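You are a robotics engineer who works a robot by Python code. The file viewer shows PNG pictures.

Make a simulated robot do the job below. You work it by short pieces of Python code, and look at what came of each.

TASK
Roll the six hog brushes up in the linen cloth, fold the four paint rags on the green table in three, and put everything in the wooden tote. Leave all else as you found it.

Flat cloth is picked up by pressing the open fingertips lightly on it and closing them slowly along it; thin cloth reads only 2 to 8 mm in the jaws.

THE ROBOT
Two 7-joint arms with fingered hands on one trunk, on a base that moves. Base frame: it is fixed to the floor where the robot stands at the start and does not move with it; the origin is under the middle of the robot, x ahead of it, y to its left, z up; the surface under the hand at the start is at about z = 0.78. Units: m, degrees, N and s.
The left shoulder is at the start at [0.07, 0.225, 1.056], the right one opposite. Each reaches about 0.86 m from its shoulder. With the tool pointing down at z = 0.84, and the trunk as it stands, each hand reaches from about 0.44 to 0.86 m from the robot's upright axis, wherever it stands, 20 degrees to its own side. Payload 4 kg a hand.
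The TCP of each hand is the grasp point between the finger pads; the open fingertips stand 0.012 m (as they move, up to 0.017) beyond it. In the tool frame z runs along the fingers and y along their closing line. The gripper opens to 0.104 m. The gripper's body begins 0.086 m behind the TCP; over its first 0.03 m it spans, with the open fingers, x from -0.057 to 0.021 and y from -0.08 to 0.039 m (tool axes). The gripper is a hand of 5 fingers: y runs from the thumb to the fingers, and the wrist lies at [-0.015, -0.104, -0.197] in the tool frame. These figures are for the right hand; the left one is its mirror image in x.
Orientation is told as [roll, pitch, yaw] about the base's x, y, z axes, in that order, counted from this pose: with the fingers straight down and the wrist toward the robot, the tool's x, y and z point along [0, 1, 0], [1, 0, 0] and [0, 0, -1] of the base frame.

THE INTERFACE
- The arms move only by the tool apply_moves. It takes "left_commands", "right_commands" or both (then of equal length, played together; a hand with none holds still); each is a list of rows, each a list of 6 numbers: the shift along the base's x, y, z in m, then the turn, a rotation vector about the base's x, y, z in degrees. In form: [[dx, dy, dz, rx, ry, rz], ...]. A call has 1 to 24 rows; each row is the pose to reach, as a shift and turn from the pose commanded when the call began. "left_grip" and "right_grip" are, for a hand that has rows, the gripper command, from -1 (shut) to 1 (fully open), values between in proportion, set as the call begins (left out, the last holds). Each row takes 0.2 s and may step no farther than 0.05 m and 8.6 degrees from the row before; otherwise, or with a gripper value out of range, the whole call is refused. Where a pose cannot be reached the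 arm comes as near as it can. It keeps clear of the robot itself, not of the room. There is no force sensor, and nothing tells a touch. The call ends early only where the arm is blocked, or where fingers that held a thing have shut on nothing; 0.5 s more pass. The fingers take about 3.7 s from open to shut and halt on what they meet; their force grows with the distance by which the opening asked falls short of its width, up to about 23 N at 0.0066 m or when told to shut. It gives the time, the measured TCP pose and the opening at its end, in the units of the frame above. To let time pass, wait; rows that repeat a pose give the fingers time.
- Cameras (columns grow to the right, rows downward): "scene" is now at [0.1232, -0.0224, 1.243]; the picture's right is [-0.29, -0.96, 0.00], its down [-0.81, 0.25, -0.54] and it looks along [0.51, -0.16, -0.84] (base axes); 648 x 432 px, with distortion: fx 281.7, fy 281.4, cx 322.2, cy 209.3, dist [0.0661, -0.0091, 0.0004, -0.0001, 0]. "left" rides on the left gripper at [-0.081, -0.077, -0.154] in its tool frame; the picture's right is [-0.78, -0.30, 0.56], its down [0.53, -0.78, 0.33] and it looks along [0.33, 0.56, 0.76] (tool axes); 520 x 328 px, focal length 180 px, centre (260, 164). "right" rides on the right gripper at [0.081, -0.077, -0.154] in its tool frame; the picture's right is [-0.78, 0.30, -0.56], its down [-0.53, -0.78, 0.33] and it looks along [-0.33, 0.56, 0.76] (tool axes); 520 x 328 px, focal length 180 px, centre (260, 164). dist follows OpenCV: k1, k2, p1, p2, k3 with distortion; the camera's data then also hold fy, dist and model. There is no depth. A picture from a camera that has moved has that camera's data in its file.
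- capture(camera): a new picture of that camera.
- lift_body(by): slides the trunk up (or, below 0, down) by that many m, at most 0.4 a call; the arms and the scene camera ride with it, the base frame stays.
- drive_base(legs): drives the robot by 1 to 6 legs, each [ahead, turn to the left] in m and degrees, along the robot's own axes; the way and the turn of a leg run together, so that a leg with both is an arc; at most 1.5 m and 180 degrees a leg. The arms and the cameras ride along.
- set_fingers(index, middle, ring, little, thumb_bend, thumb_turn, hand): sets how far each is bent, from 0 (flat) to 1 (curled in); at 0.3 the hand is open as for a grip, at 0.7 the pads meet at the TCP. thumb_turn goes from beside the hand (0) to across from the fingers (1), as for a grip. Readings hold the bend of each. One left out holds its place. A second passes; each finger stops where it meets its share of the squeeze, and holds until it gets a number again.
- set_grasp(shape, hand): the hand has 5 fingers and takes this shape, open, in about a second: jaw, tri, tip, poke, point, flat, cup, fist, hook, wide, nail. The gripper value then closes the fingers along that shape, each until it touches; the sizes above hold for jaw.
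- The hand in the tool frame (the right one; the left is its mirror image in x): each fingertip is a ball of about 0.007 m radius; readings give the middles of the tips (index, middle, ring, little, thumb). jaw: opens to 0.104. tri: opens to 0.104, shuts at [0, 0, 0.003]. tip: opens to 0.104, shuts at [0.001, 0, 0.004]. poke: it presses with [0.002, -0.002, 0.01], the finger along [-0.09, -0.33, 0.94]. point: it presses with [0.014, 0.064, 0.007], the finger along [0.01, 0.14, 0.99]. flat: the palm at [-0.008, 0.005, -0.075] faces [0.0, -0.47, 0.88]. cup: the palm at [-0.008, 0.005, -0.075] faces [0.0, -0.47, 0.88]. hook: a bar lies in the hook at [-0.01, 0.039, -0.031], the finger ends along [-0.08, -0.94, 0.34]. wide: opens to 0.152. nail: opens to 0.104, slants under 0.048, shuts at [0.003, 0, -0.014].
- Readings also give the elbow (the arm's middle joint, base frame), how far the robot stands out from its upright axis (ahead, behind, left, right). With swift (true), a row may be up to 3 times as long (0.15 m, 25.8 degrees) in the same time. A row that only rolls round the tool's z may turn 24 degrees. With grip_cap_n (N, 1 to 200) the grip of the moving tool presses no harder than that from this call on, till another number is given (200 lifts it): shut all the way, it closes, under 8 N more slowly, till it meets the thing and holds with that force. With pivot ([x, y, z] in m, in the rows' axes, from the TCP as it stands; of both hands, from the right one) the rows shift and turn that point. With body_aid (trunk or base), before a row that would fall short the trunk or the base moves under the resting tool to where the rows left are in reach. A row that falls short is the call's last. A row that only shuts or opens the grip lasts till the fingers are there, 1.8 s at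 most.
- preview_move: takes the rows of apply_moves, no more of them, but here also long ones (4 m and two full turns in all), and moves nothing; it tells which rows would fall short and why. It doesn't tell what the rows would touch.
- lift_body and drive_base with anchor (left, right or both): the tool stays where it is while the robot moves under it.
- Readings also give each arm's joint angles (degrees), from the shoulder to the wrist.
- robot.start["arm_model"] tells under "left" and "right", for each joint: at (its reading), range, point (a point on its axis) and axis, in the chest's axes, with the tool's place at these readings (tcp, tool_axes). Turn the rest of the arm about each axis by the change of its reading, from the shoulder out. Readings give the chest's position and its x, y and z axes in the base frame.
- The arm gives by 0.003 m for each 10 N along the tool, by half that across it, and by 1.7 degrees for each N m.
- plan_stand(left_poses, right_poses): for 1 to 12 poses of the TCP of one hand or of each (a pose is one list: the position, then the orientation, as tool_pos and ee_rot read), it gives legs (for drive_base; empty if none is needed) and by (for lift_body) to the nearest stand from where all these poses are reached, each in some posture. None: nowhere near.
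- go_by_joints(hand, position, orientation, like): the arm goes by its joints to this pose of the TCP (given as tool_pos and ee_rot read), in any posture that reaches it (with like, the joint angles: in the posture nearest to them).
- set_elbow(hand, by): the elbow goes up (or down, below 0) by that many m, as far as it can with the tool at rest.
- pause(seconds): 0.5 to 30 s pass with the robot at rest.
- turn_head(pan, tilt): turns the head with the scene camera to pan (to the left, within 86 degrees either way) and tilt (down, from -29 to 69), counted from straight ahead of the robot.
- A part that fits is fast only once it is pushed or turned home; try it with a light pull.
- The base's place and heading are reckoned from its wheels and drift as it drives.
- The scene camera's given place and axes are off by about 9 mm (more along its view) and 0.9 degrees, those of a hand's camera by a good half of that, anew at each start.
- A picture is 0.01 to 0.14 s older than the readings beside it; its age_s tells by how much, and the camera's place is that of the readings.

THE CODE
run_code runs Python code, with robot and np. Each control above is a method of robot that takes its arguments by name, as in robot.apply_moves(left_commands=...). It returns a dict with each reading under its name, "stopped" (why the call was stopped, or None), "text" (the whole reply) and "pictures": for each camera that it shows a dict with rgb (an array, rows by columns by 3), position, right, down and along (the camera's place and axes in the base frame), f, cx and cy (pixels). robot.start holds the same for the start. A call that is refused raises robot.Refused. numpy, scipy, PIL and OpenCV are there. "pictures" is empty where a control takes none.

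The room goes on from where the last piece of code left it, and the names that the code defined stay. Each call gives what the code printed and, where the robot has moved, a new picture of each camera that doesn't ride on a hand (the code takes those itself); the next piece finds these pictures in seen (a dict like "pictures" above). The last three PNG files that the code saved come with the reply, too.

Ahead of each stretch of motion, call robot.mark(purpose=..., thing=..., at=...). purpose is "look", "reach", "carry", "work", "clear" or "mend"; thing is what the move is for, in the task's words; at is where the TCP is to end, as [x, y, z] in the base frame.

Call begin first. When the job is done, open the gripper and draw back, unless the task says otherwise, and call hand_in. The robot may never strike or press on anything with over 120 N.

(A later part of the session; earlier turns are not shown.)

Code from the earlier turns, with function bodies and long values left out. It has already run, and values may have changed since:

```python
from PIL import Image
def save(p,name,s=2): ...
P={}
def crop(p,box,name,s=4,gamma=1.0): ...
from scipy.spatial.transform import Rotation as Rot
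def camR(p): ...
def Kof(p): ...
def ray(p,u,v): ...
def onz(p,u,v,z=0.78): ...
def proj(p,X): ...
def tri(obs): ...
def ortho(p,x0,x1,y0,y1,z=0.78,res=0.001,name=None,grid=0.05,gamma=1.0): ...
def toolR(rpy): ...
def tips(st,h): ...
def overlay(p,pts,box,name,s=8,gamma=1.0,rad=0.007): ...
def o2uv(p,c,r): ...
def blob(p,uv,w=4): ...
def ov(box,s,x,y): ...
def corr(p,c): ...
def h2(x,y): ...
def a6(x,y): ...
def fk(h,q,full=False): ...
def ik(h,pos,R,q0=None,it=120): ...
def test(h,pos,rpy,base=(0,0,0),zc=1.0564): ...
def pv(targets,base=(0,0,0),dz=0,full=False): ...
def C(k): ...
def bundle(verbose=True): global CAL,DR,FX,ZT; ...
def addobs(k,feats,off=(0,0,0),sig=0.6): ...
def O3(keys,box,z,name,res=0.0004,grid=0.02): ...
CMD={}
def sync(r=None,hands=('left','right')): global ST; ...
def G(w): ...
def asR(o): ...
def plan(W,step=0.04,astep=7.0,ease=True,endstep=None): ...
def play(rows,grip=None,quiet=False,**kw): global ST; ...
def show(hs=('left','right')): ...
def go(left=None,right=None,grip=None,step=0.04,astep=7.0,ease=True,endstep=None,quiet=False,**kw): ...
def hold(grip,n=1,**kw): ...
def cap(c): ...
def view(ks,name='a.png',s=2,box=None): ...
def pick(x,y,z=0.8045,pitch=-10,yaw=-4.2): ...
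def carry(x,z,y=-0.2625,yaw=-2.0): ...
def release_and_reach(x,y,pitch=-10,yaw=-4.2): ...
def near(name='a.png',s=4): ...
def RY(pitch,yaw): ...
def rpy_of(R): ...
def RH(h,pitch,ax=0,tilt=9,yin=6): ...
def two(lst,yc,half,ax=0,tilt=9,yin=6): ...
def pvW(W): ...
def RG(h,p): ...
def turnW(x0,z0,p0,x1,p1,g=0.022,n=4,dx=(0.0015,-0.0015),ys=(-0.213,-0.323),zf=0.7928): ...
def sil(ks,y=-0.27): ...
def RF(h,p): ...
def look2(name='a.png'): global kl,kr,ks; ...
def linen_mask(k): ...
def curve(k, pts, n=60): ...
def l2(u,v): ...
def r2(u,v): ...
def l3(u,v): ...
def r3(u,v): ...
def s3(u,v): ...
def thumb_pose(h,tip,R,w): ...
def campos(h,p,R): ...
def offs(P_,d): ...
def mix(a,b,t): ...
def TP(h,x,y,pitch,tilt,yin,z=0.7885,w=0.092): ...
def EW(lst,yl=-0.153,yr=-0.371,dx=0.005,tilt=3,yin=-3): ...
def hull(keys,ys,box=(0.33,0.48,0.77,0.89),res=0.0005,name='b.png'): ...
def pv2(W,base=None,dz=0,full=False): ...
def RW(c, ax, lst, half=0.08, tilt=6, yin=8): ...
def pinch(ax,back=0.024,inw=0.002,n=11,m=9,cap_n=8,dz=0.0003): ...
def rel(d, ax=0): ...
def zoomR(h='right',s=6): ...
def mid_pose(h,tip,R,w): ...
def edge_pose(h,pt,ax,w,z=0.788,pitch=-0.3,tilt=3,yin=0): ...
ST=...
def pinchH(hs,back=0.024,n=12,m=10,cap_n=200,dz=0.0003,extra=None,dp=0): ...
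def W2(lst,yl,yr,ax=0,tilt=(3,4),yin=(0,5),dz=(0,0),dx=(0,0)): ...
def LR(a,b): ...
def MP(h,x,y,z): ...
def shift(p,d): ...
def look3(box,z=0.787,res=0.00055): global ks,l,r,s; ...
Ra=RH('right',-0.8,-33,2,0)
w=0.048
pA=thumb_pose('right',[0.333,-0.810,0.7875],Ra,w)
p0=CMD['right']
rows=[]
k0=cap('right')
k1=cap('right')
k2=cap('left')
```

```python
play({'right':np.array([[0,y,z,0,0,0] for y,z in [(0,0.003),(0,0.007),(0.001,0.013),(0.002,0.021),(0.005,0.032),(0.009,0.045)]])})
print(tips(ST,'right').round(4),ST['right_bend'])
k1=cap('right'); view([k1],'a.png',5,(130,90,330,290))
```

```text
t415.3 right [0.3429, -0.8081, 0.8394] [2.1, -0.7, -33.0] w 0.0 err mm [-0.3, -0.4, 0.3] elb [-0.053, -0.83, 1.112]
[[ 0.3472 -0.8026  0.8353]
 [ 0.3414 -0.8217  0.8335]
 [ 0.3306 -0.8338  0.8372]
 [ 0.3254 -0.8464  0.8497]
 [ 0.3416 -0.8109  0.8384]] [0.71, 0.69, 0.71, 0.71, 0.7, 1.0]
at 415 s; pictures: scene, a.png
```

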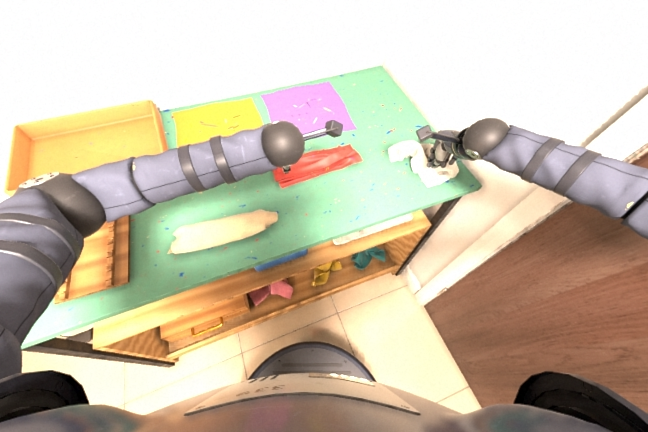

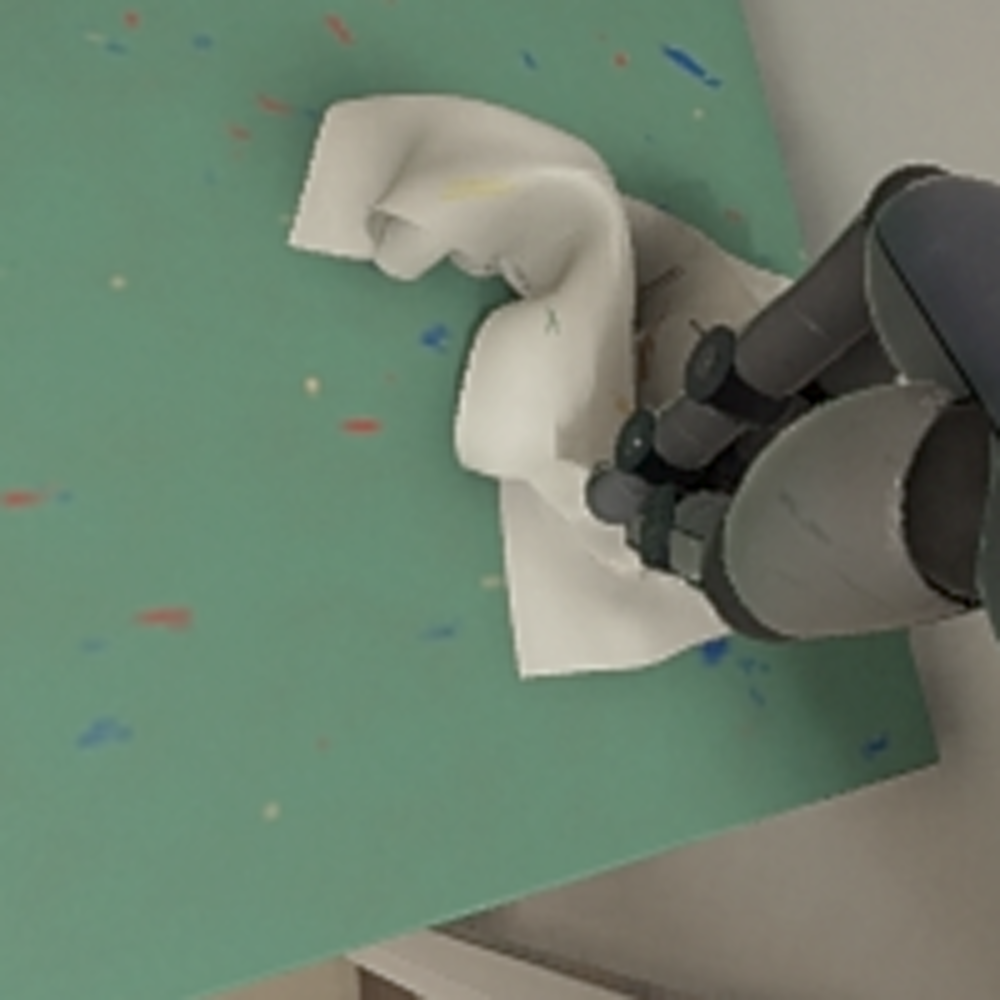

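```python
ks=[cap('scene'),k1]
O3(ks,(0.27,0.52,-0.97,-0.72),0.79,'a.png',res=0.00032)
```

```text
at 416 s; pictures: a.png
```

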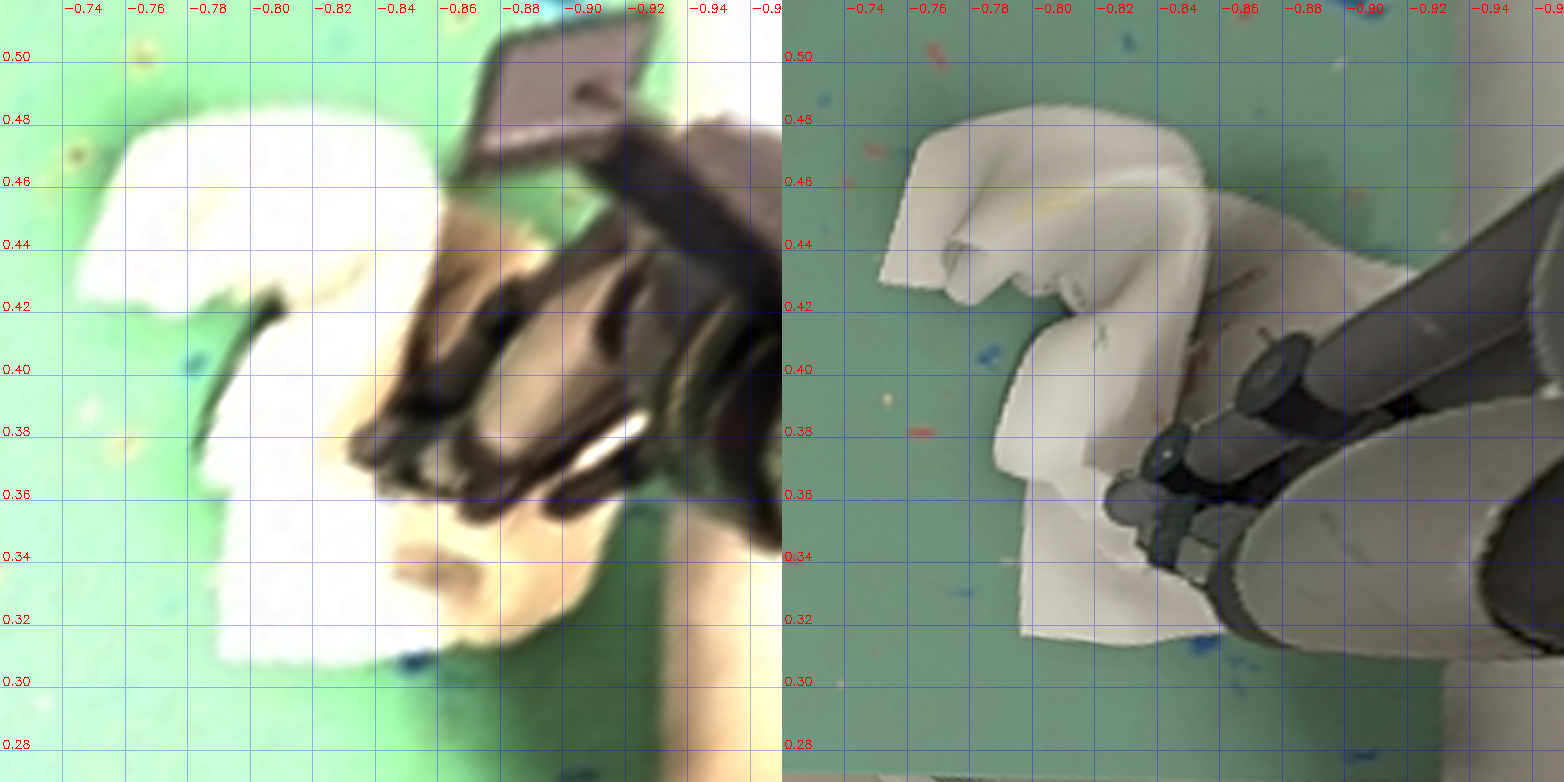

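```python
Ra=RH('right',-1.3,-22,2,0); w=0.064
pA=thumb_pose('right',[0.327,-0.808,0.788],Ra,w); print(pA[0])
robot.mark(purpose='mend',thing='white paint rag',at=list(pA[0]))
def descend(h,pose,prof,w,**kw):
    p0=CMD[h]; rows=[]
    for f,z in prof:
        p,R=mix(p0,pose,f); p[2]=pose[0][2]+z; rows.append(np.r_[p-p0[0],Rot.from_matrix(R@p0[1].T).as_rotvec(degrees=True)])
    return np.array(rows)
play({'right':descend('right',pA,[(0.1,0.047),(0.25,0.045),(0.45,0.042),(0.65,0.038),(0.82,0.033),(0.94,0.027),(1,0.021),(1,0.015),(1,0.010),(1,0.006),(1,0.0025),(1,0)],w)},{'right':G(w)})
print(tips(ST,'right').round(4))
k0=cap('right'); view([k0],'a.png',5,(150,110,330,290))
```

```text
[ 0.36398234 -0.82304723  0.79170507]
t418.7 right [0.3643, -0.8227, 0.7936] [2.0, -1.6, -22.3] w 0.0627 err mm [0.3, 0.3, 1.9] elb [-0.035, -0.821, 1.099]
[[ 0.4026 -0.8319  0.7912]
 [ 0.3964 -0.8464  0.7918]
 [ 0.3905 -0.862   0.7933]
 [ 0.3866 -0.8774  0.8056]
 [ 0.3275 -0.8075  0.7892]]
at 419 s; pictures: scene, a.png
```

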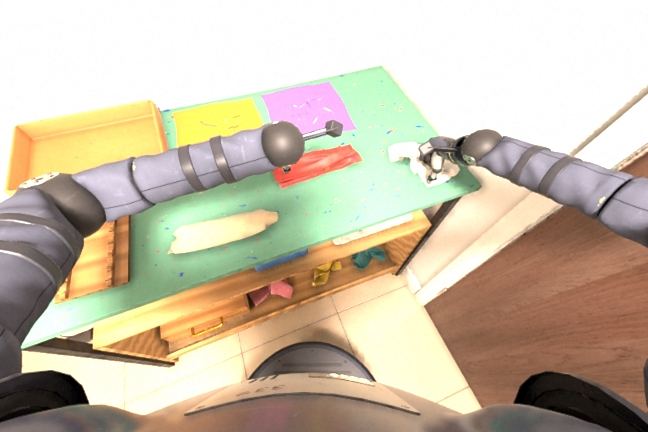

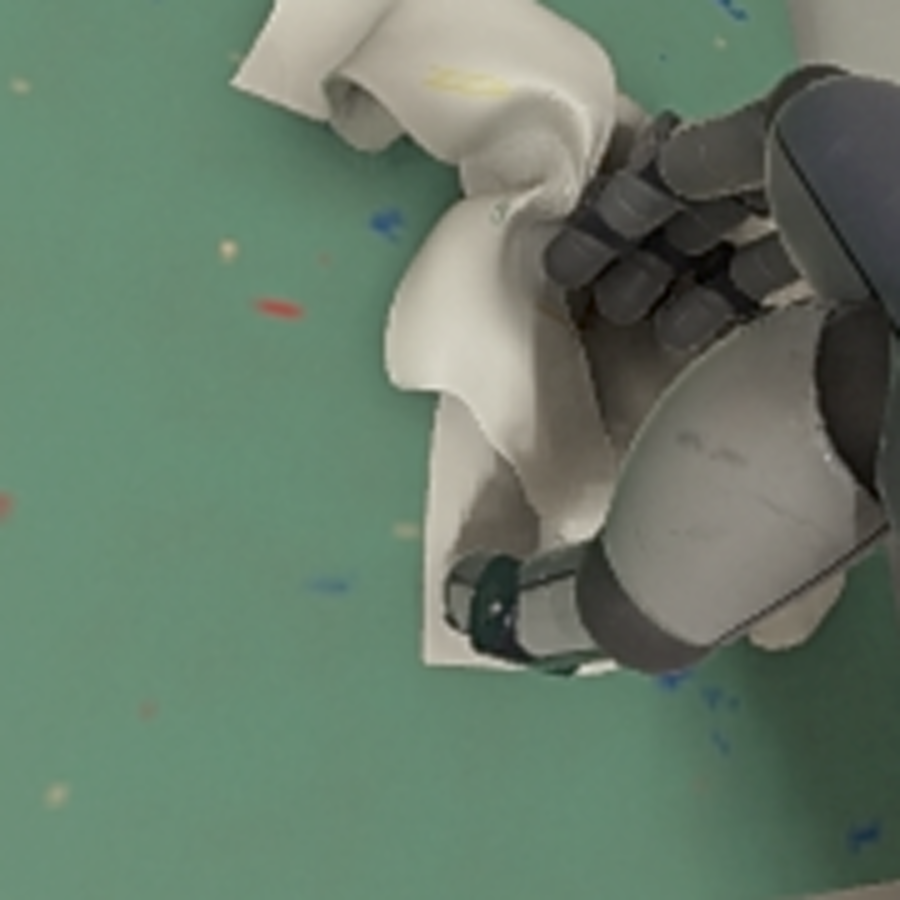

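```python
pinchH(['right'],back=0.02,n=13,m=11,dz=0.0008)
print(tips(ST,'right').round(4),ST['right_bend'])
k1=cap('right')
robot.mark(purpose='work',thing='white paint rag',at=[0.35,-0.80,0.85])
play({'right':np.array([[0,y,z,0,0,0] for y,z in [(0,0.003),(0,0.007),(0.001,0.013),(0.002,0.021),(0.005,0.032),(0.009,0.045)]])})
print(ST['right_bend'])
k2=cap('right'); view([k1,k2],'a.png',5,(150,110,330,290))
```

```text
t421.9 right [0.3446, -0.8149, 0.7942] [2.1, -1.2, -22.3] w 0.0 err mm [-0.8, 0.7, 1.7] elb [-0.052, -0.826, 1.101]
[[ 0.3489 -0.8099  0.79  ]
 [ 0.3415 -0.8253  0.7893]
 [ 0.3333 -0.84    0.7936]
 [ 0.3301 -0.8549  0.8043]
 [ 0.3321 -0.8103  0.7897]] [0.7, 0.71, 0.72, 0.72, 0.7, 1.0]
t423.6 right [0.3452, -0.8063, 0.8381] [2.0, -1.3, -22.3] w 0.0 err mm [-0.2, 0.3, 0.6] elb [-0.059, -0.833, 1.117]
[0.7, 0.71, 0.72, 0.72, 0.69, 1.0]
at 424 s; pictures: scene, a.png
```

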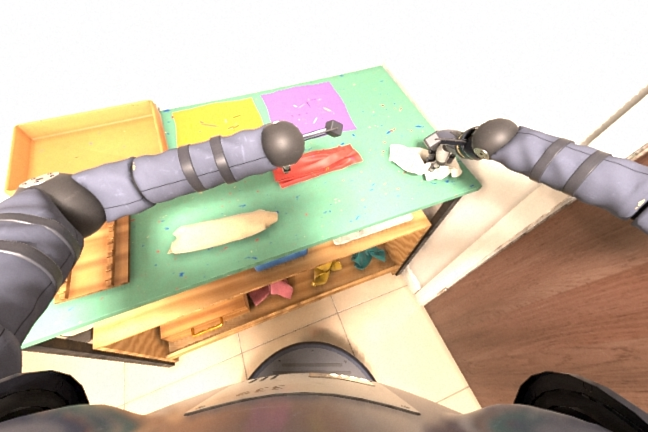

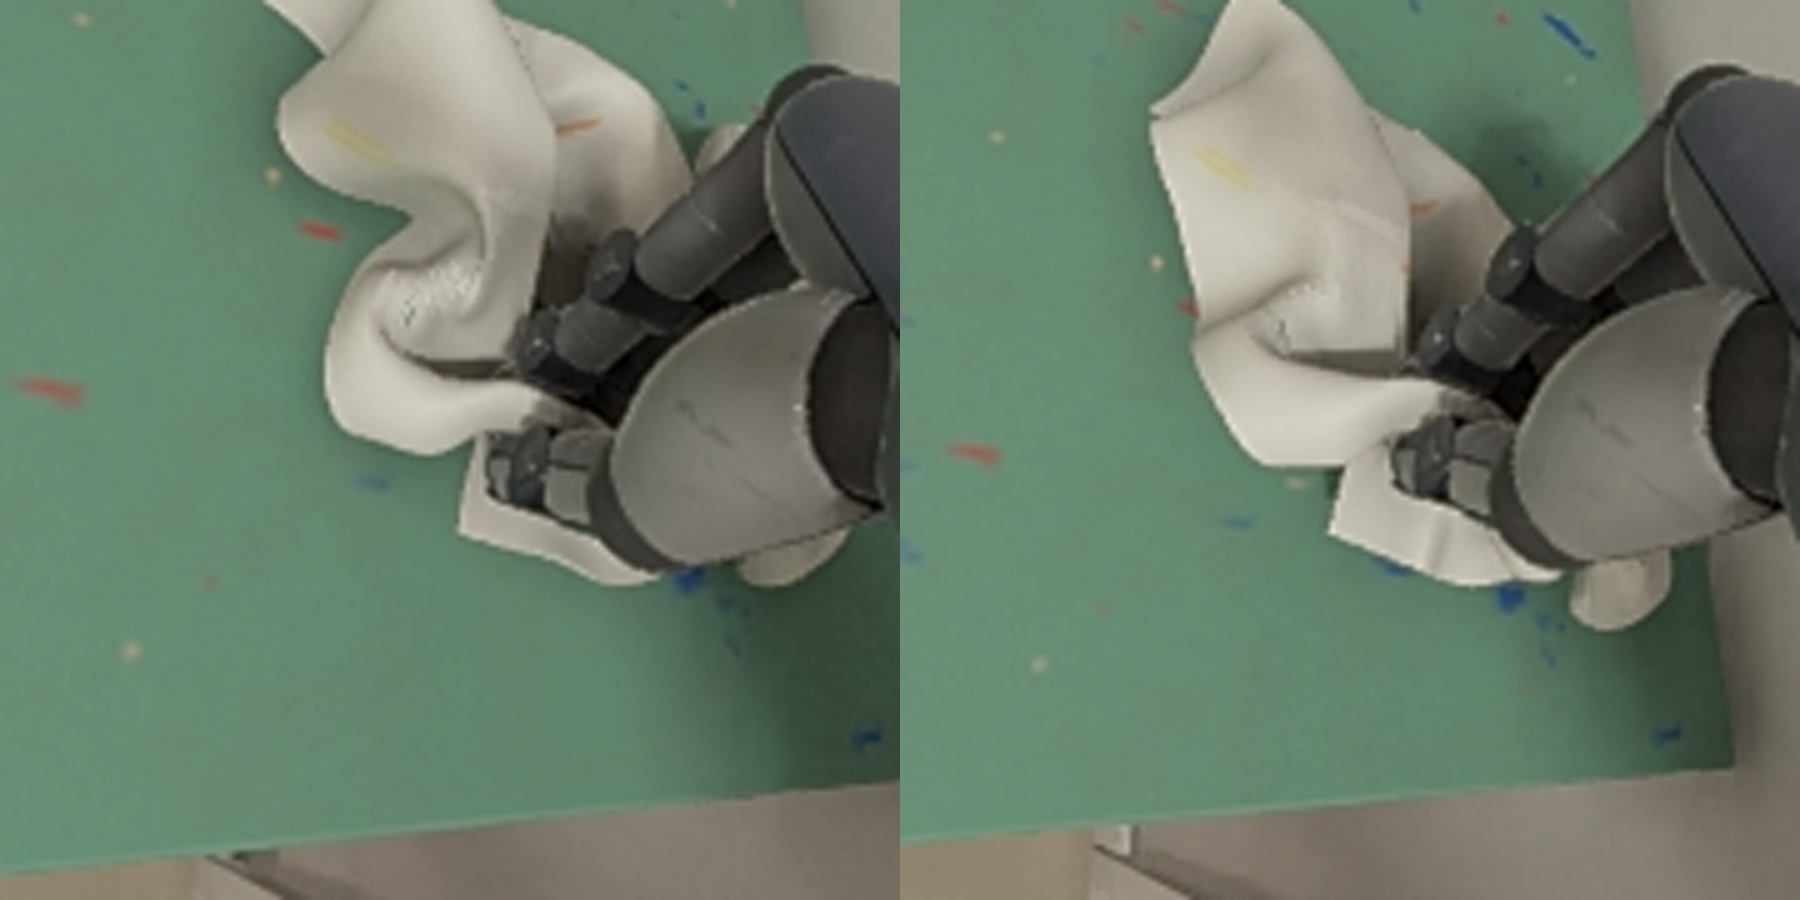

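```python
W={'right':[(np.array([0.355,-0.795,0.93]),RH('right',-10,-20,4,0)),(np.array([0.365,-0.75,1.03]),RH('right',-22,-15,8,0)),(np.array([0.375,-0.67,1.085]),RH('right',-30,-10,12,0))],
   'left':[(np.array([0.44,-0.45,0.895]),RH('left',-10,-3,15,0)),(np.array([0.40,-0.47,0.905]),RH('left',-12,-6,33,0)),(np.array([0.37,-0.50,0.91]),RH('left',-12,-8,50,0))]}
print(pv2(W))
robot.mark(purpose='work',thing='white paint rag',at=[0.375,-0.67,1.085])
go(**W,step=0.025,grip={'left':G(0.05)})
ks=[cap('scene'),cap('left'),cap('right')]; s,l,r=[C(k) for k in ks]
view(ks[:1],'a.png',4,(250,60,520,260)); view(ks[1:],'b.png',1.8)
```

```text
every row is in reach
t427.2 left [0.3704, -0.5002, 0.9103] [-49.8, -12.0, -8.2] w 0.0488 err mm [0.4, -0.2, 0.3] elb [0.277, -0.013, 0.991]
t427.2 right [0.3746, -0.6699, 1.0859] [12.2, -30.0, -10.2] w 0.0 err mm [-0.4, 0.1, 0.9] elb [-0.085, -0.847, 1.161]
at 427 s; pictures: scene, a.png, b.png
```

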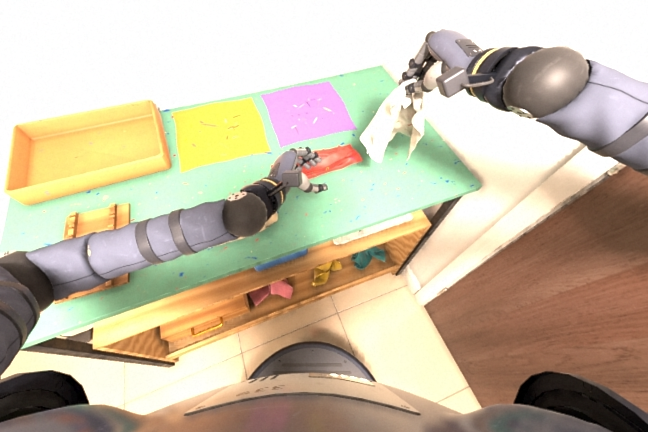

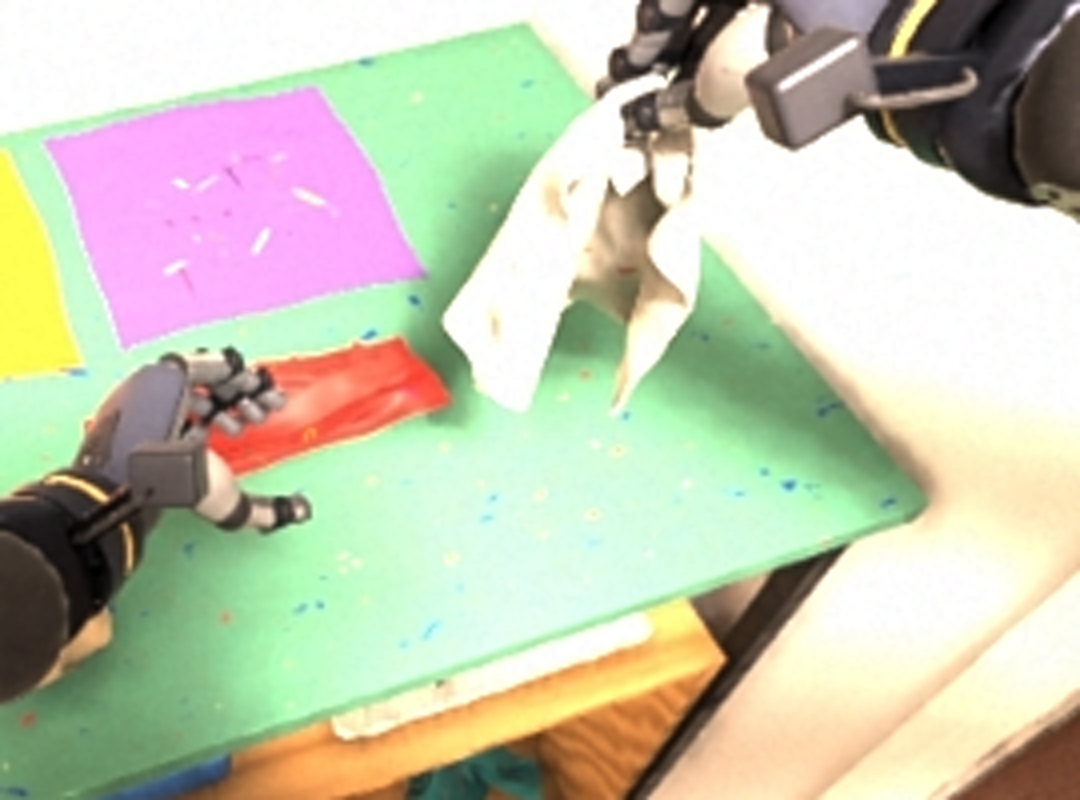

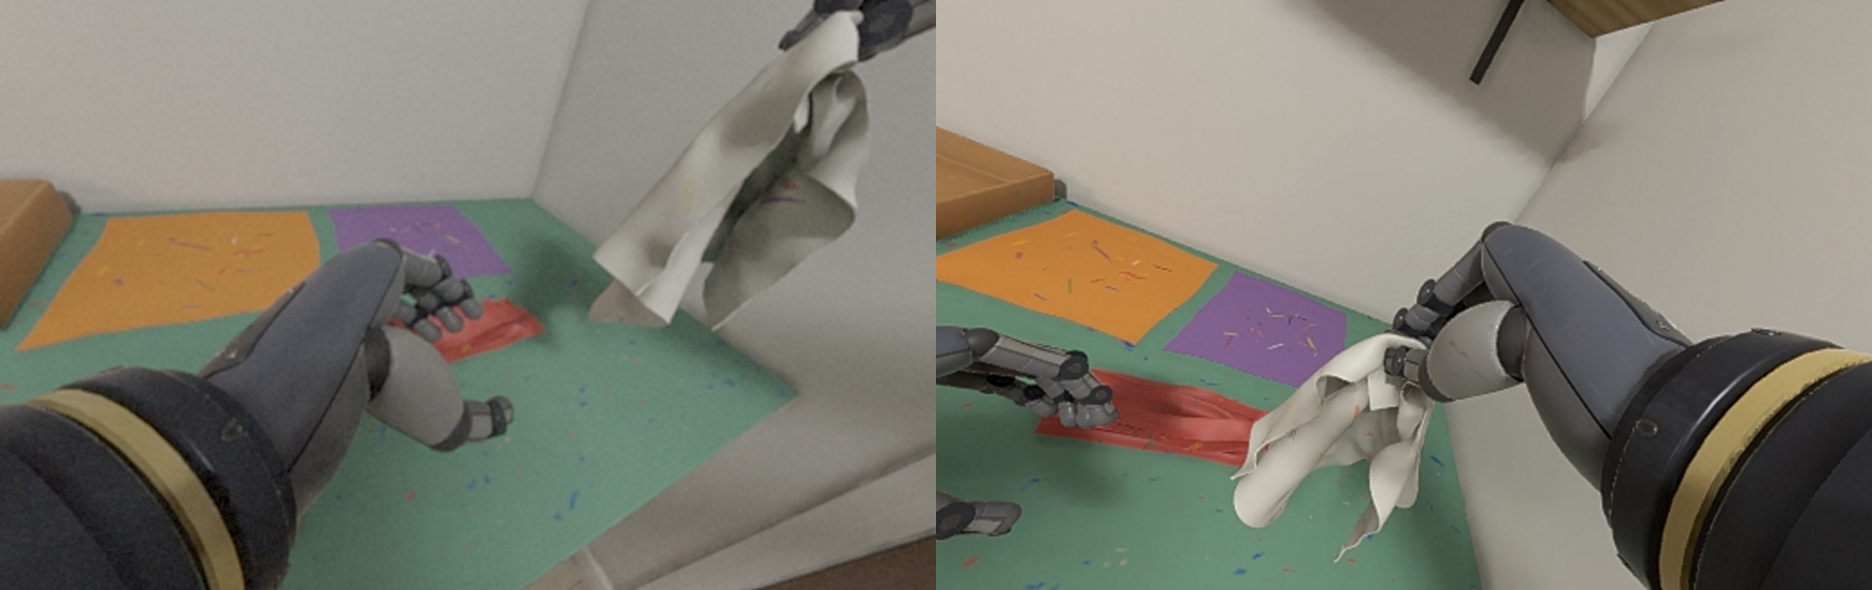

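```python
a=overlay(P[ks[1]],[],(310,0,500,200),None,5,0.7); b=overlay(P[ks[2]],[],(140,170,290,328),None,6,0.9)
H=max(a.shape[0],b.shape[0]); Image.fromarray(np.hstack([np.pad(i,((0,H-i.shape[0]),(0,0),(0,0))) for i in (a,b)])).save('a.png')
overlay(P[ks[0]],[],(345,70,440,175),'b.png',10,4.0);
```

```text
at 427 s; pictures: a.png, b.png
```

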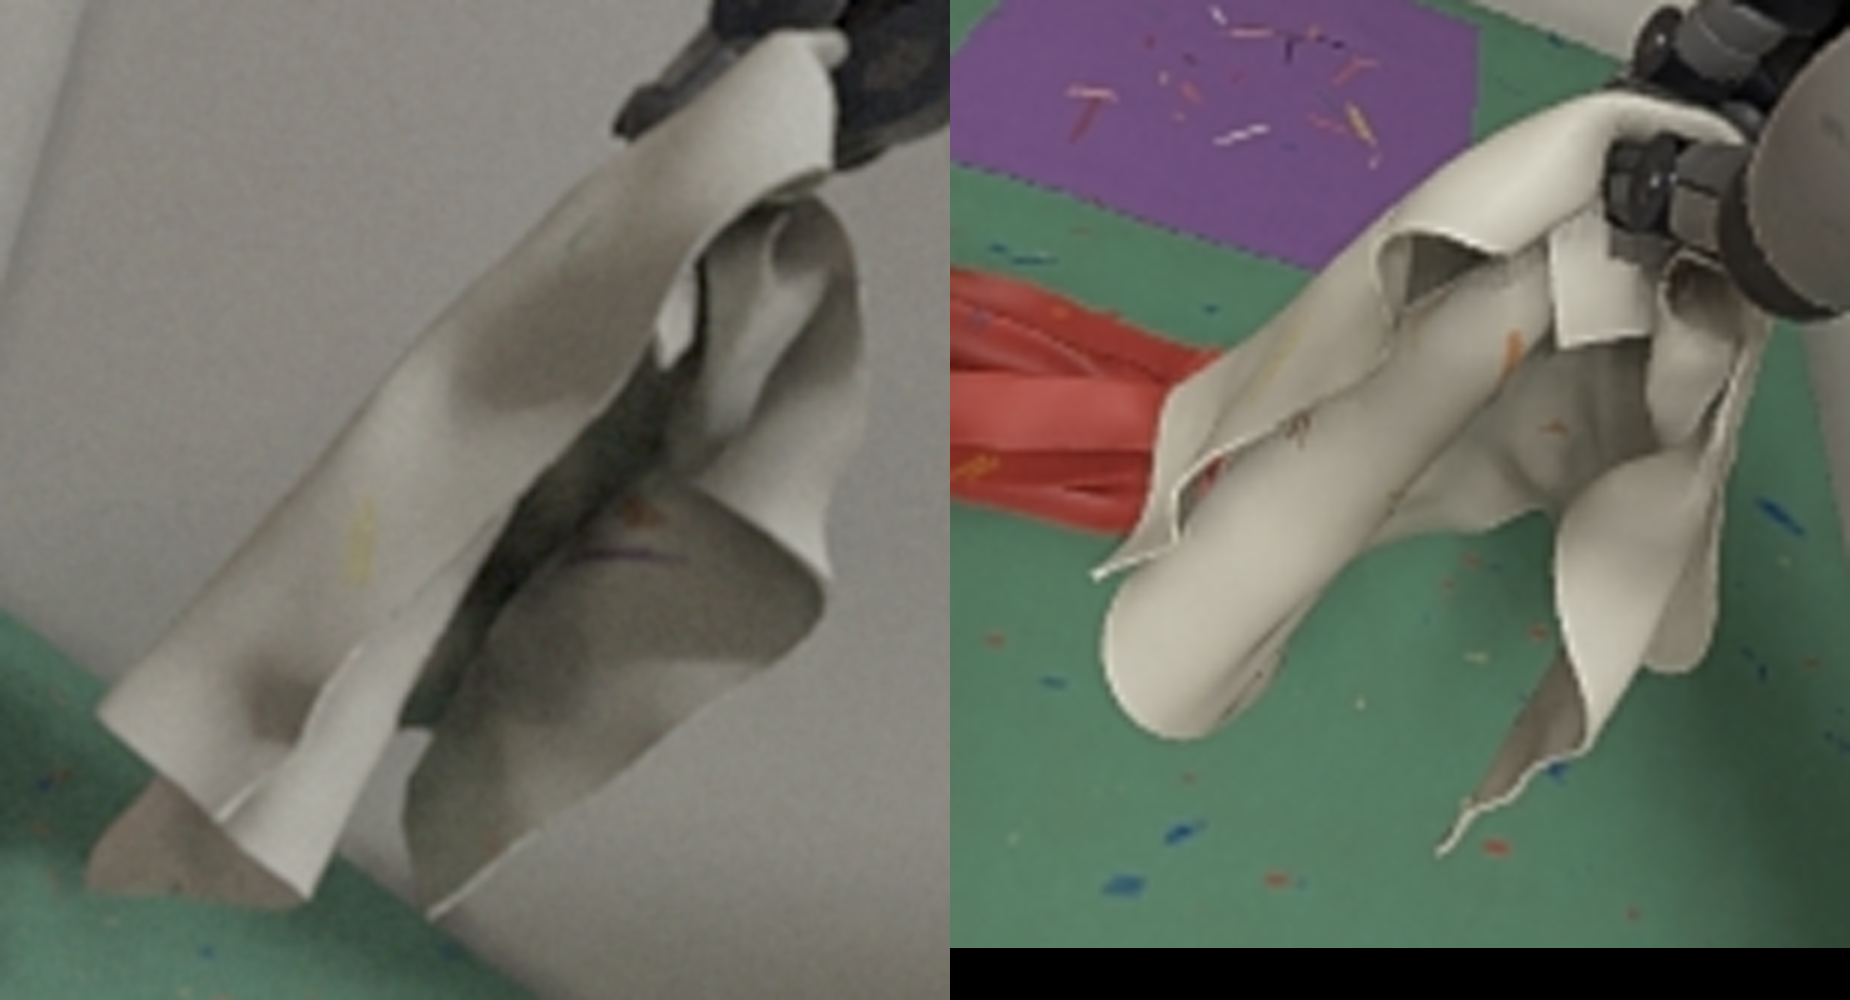

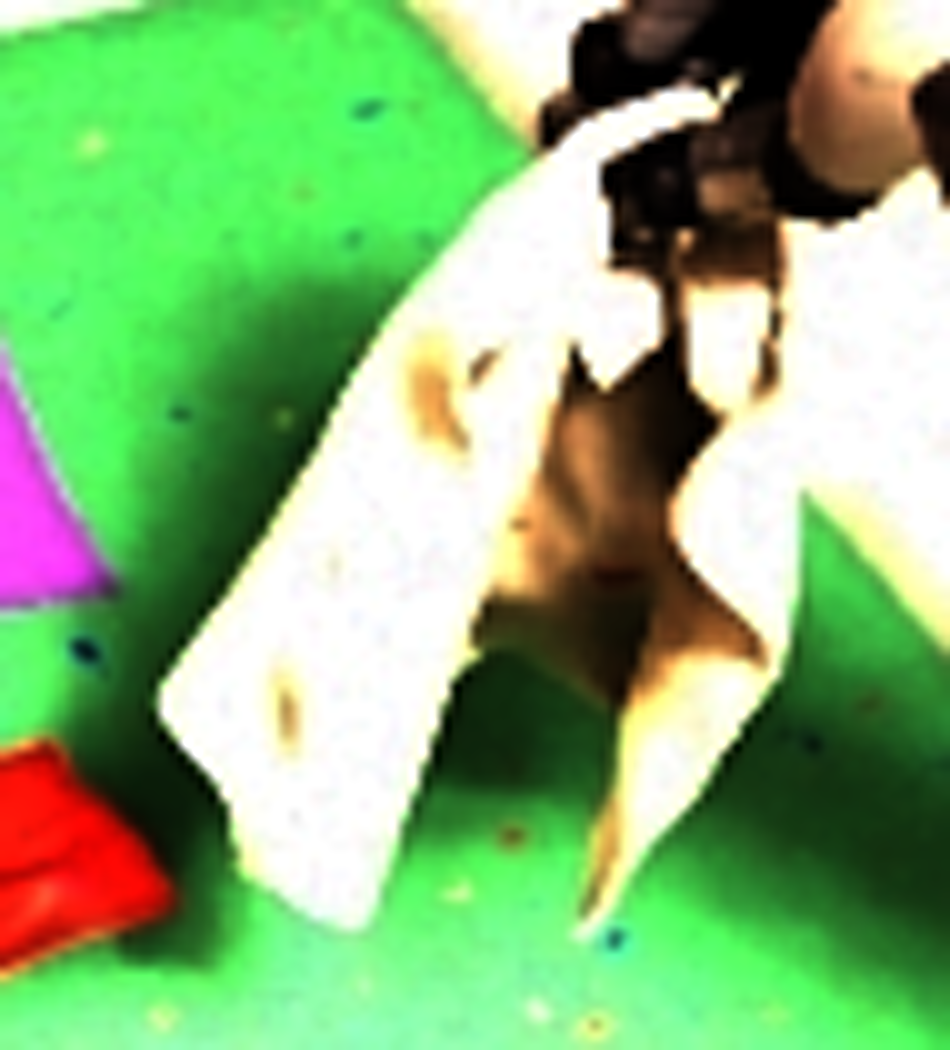

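```python
def LR(a,b): 
    X,e=tri([(l,310+a[0]/5-0.4,a[1]/5-0.4),(r,140+(b[0]-950)/6-0.4,170+b[1]/6-0.4)]); return X.round(3),e
for n,a,b in [('B',(220,818),(1093,577)),('B edge',(305,725),(1178,520)),('B edge2',(360,648),(1180,480)),('foldB',(100,712),(1170,395)),('tube',(312,895),(1165,735)),('C',(430,917),(1440,853)),('C edge',(810,635),(1585,750)),('C edge2',(828,580),(1583,700)),('A',(665,368),(1562,348))]:
    print(n,*LR(a,b))
print(tri([(l,395.6,183),(r,221.3,311.8),(s,402.6,163.4)]))
```

```text
B [ 0.359 -0.609  0.944] [array([-0.4, -0.7]), array([-0.2,  0.9])]
B edge [ 0.359 -0.619  0.969] [array([-0.6, -0.9]), array([-0.2,  1.1])]
B edge2 [ 0.355 -0.615  0.99 ] [array([-0., -0.]), array([-0.,  0.])]
foldB [ 0.402 -0.611  0.946] [array([-0.2, -0.4]), array([-0.1,  0.4])]
tube [ 0.34  -0.633  0.928] [array([-0.3, -0.4]), array([-0.1,  0.5])]
C [ 0.333 -0.702  0.906] [array([-0.5, -0.6]), array([-0.2,  1. ])]
C edge [ 0.312 -0.689  1.009] [array([0.1, 0.1]), array([ 0. , -0.2])]
C edge2 [ 0.315 -0.684  1.019] [array([0.5, 0.5]), array([ 0.1, -0.8])]
A [ 0.357 -0.667  1.046] [array([-0.4, -0.7]), array([-0. ,  0.8])]
(array([ 0.33236967, -0.6979904 ,  0.90572701]), [array([-1.8,  0. ]), array([-3.2,  0.8]), array([ 2.3, -1.1])])
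at 427 s; pictures: none, as the robot has not moved
```

```python
W={'right':[(np.array([0.385,-0.665,1.088]),RH('right',-24,-45,6,0)),(np.array([0.395,-0.66,1.09]),RH('right',-18,-80,2,0))]}
print(pv2(W))
robot.mark(purpose='work',thing='white paint rag',at=[0.395,-0.66,1.09])
go(**W,astep=6)
def lookh(lb=(260,0,520,260),rb=(120,130,380,328),sb=(300,60,460,200)):
    global ks,s,l,r
    ks=[cap('scene'),cap('left'),cap('right')]; s,l,r=[C(k) for k in ks]
    view(ks[1:],'b.png',1.8); overlay(P[ks[0]],[],sb,'a.png',7,3.0)
lookh()
```

```text
every row is in reach
t434.9 right [0.3952, -0.6599, 1.0902] [2.1, -18.0, -80.2] w 0.0 err mm [0.2, 0.1, 0.2] elb [0.126, -0.725, 1.27]
at 435 s; pictures: scene, b.png, a.png
```

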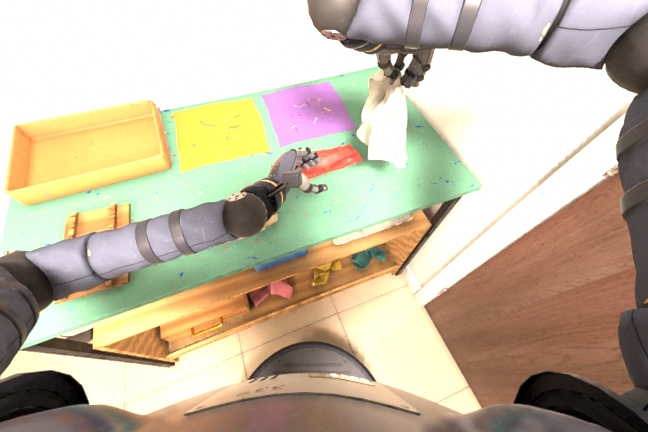

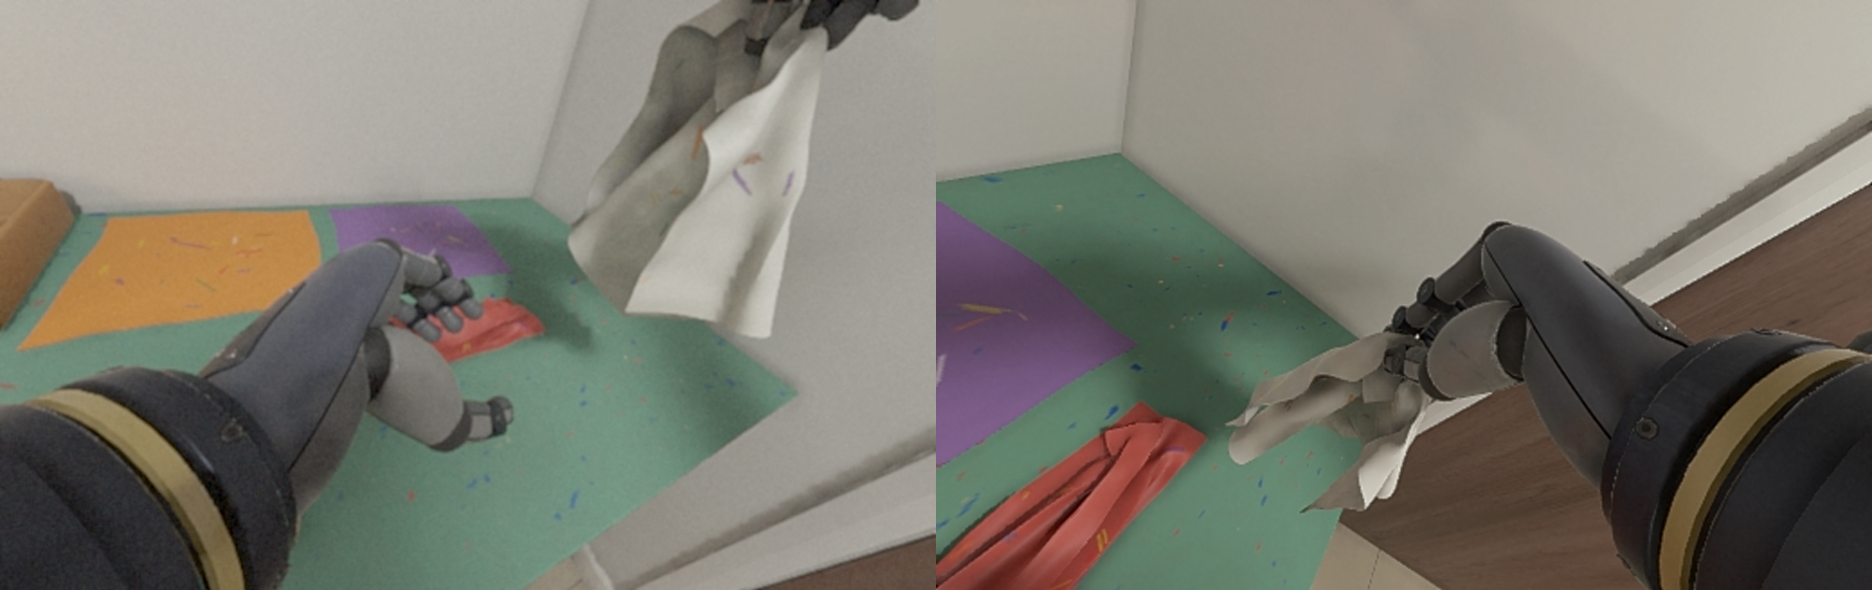

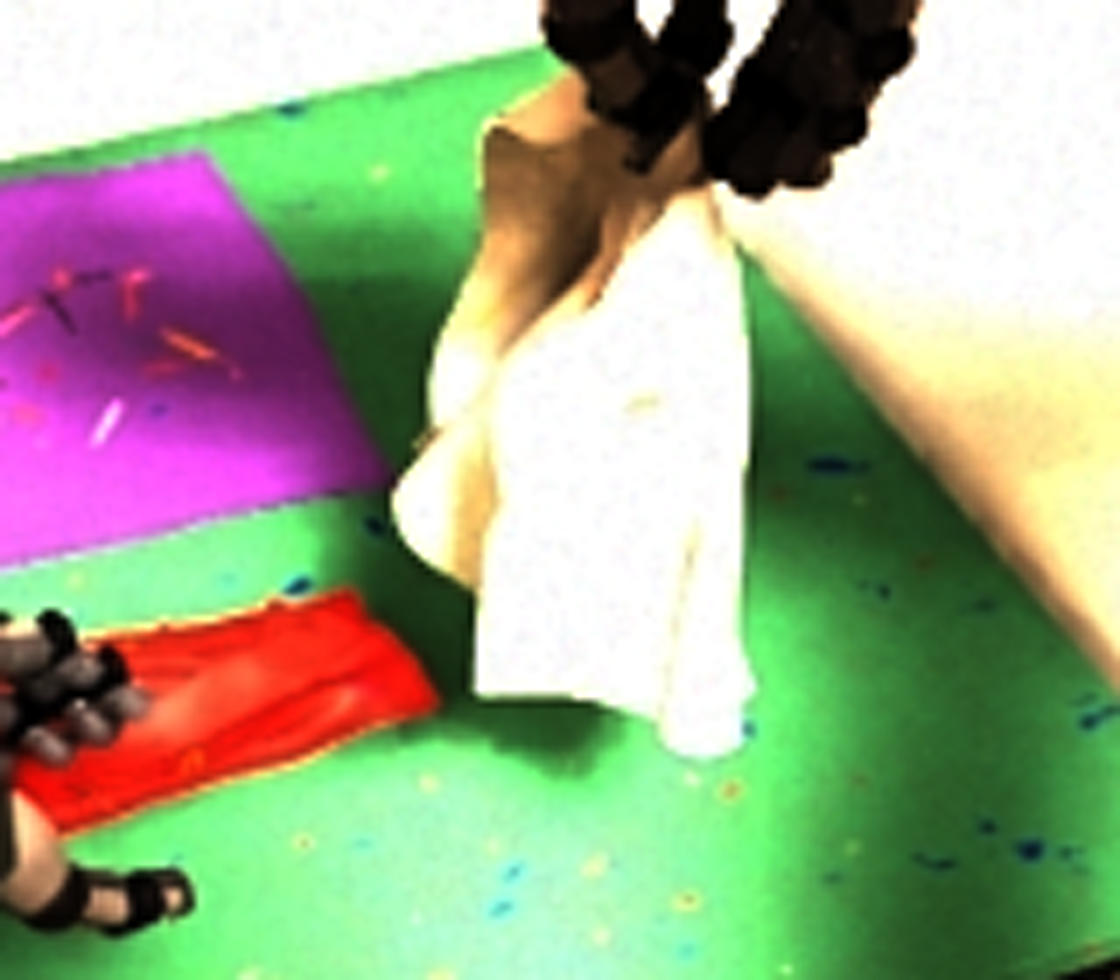

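```python
def T3(a=None,b=None,c=None,sb=(300,60),ss=7):
    o=[]
    if a: o.append((l,a[0]/1.8-0.2,a[1]/1.8-0.2))
    if b: o.append((r,(b[0]-936)/1.8-0.2,b[1]/1.8-0.2))
    if c: o.append((s,sb[0]+c[0]/ss-0.4,sb[1]+c[1]/ss-0.4))
    X,e=tri(o); return X.round(3),e
print('C',T3((627,312),(1302,512),(476,695)))
print('C lr',T3((627,312),(1302,512)))
print('bottom2',T3((720,322),None,(660,718)))
print('tube2',T3((760,338),(1385,497),(705,757)))
print('edge',T3((703,130),None,(505,355)))
print('tube',T3((570,245),(1240,462),(393,500)))
a=overlay(P[ks[1]],[],(300,40,470,200),None,6,0.7); b=overlay(P[ks[2]],[],(150,170,290,300),None,6,0.9)
H=max(a.shape[0],b.shape[0]); Image.fromarray(np.hstack([np.pad(i,((0,H-i.shape[0]),(0,0),(0,0))) for i in (a,b)])).save('a.png')
```

```text
C (array([ 0.36 , -0.615,  0.923]), [array([-0.1, -0.4]), array([-1.4,  1.6]), array([ 1.1, -0.2])])
C lr (array([ 0.36 , -0.617,  0.922]), [array([0.8, 0. ]), array([-0.7,  0.2])])
bottom2 (array([ 0.321, -0.653,  0.937]), [array([-0., -0.]), array([0., 0.])])
tube2 (array([ 0.3  , -0.655,  0.942]), [array([-0.9,  0.4]), array([ 0.7, -0.4]), array([-0.3, -0.1])])
edge (array([ 0.377, -0.61 ,  1.04 ]), [array([-1.9, -2.6]), array([0.9, 1.3])])
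tube (array([ 0.427, -0.614,  0.943]), [array([ 1.6, -2.3]), array([-3.5,  1.1]), array([0.8, 1.6])])
at 435 s; pictures: a.png
```

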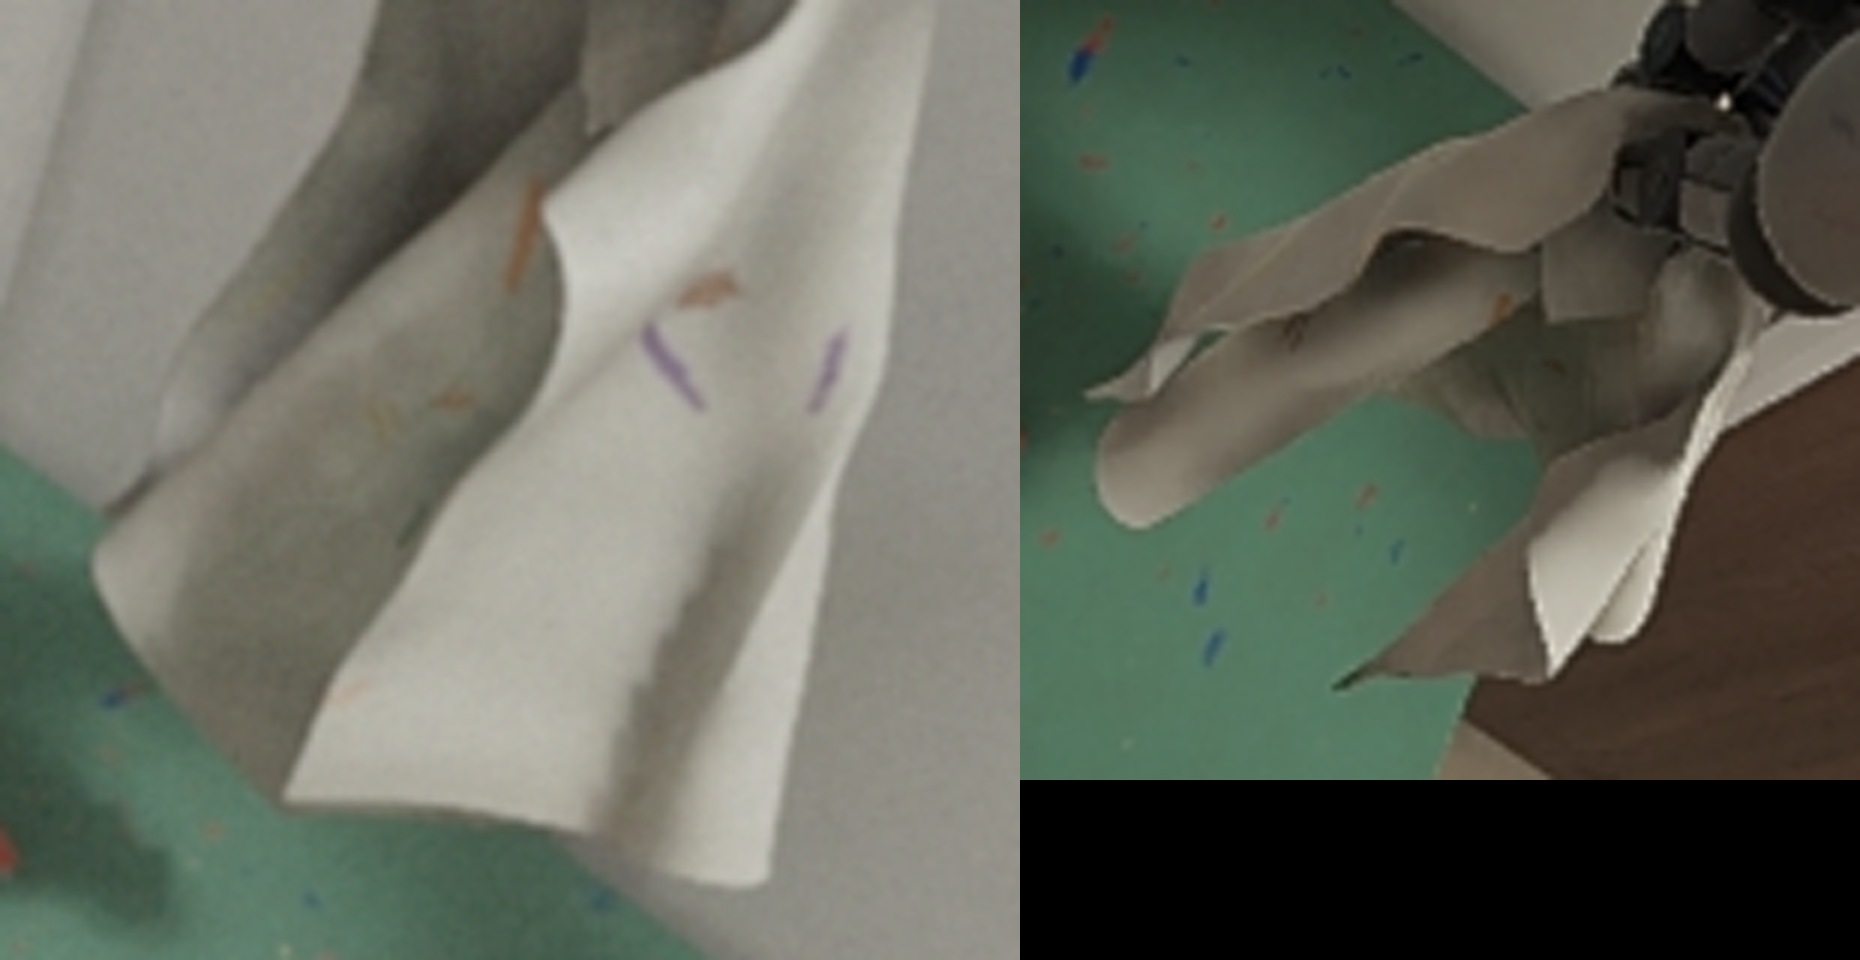

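```python
Rl=RH('left',-8,-25,60,0); tgt=np.array([0.346,-0.629,0.946]); print(Rl.round(2))
W={'left':[(tgt-0.05*Rl[:,2],Rl),(tgt,Rl)]}
print(pv2(W))
robot.mark(purpose='reach',thing='white paint rag',at=list(tgt))
go(**W,step=0.025,endstep=0.008)
lookh()
a=overlay(P[ks[1]],[],(200,100,380,280),None,5,0.7); b=overlay(P[ks[2]],[],(130,170,290,328),None,5,0.8)
H=max(a.shape[0],b.shape[0]); Image.fromarray(np.hstack([np.pad(i,((0,H-i.shape[0]),(0,0),(0,0))) for i in (a,b)])).save('b.png')
```

```text
[[ 0.32  0.9  -0.3 ]
 [ 0.4  -0.42 -0.81]
 [-0.86  0.14 -0.5 ]]
every row is in reach
t437.2 left [0.3461, -0.6289, 0.9459] [-59.9, -8.2, -25.0] w 0.0488 err mm [0.1, 0.1, -0.1] elb [0.314, -0.108, 1.015]
at 437 s; pictures: scene, a.png, b.png
```

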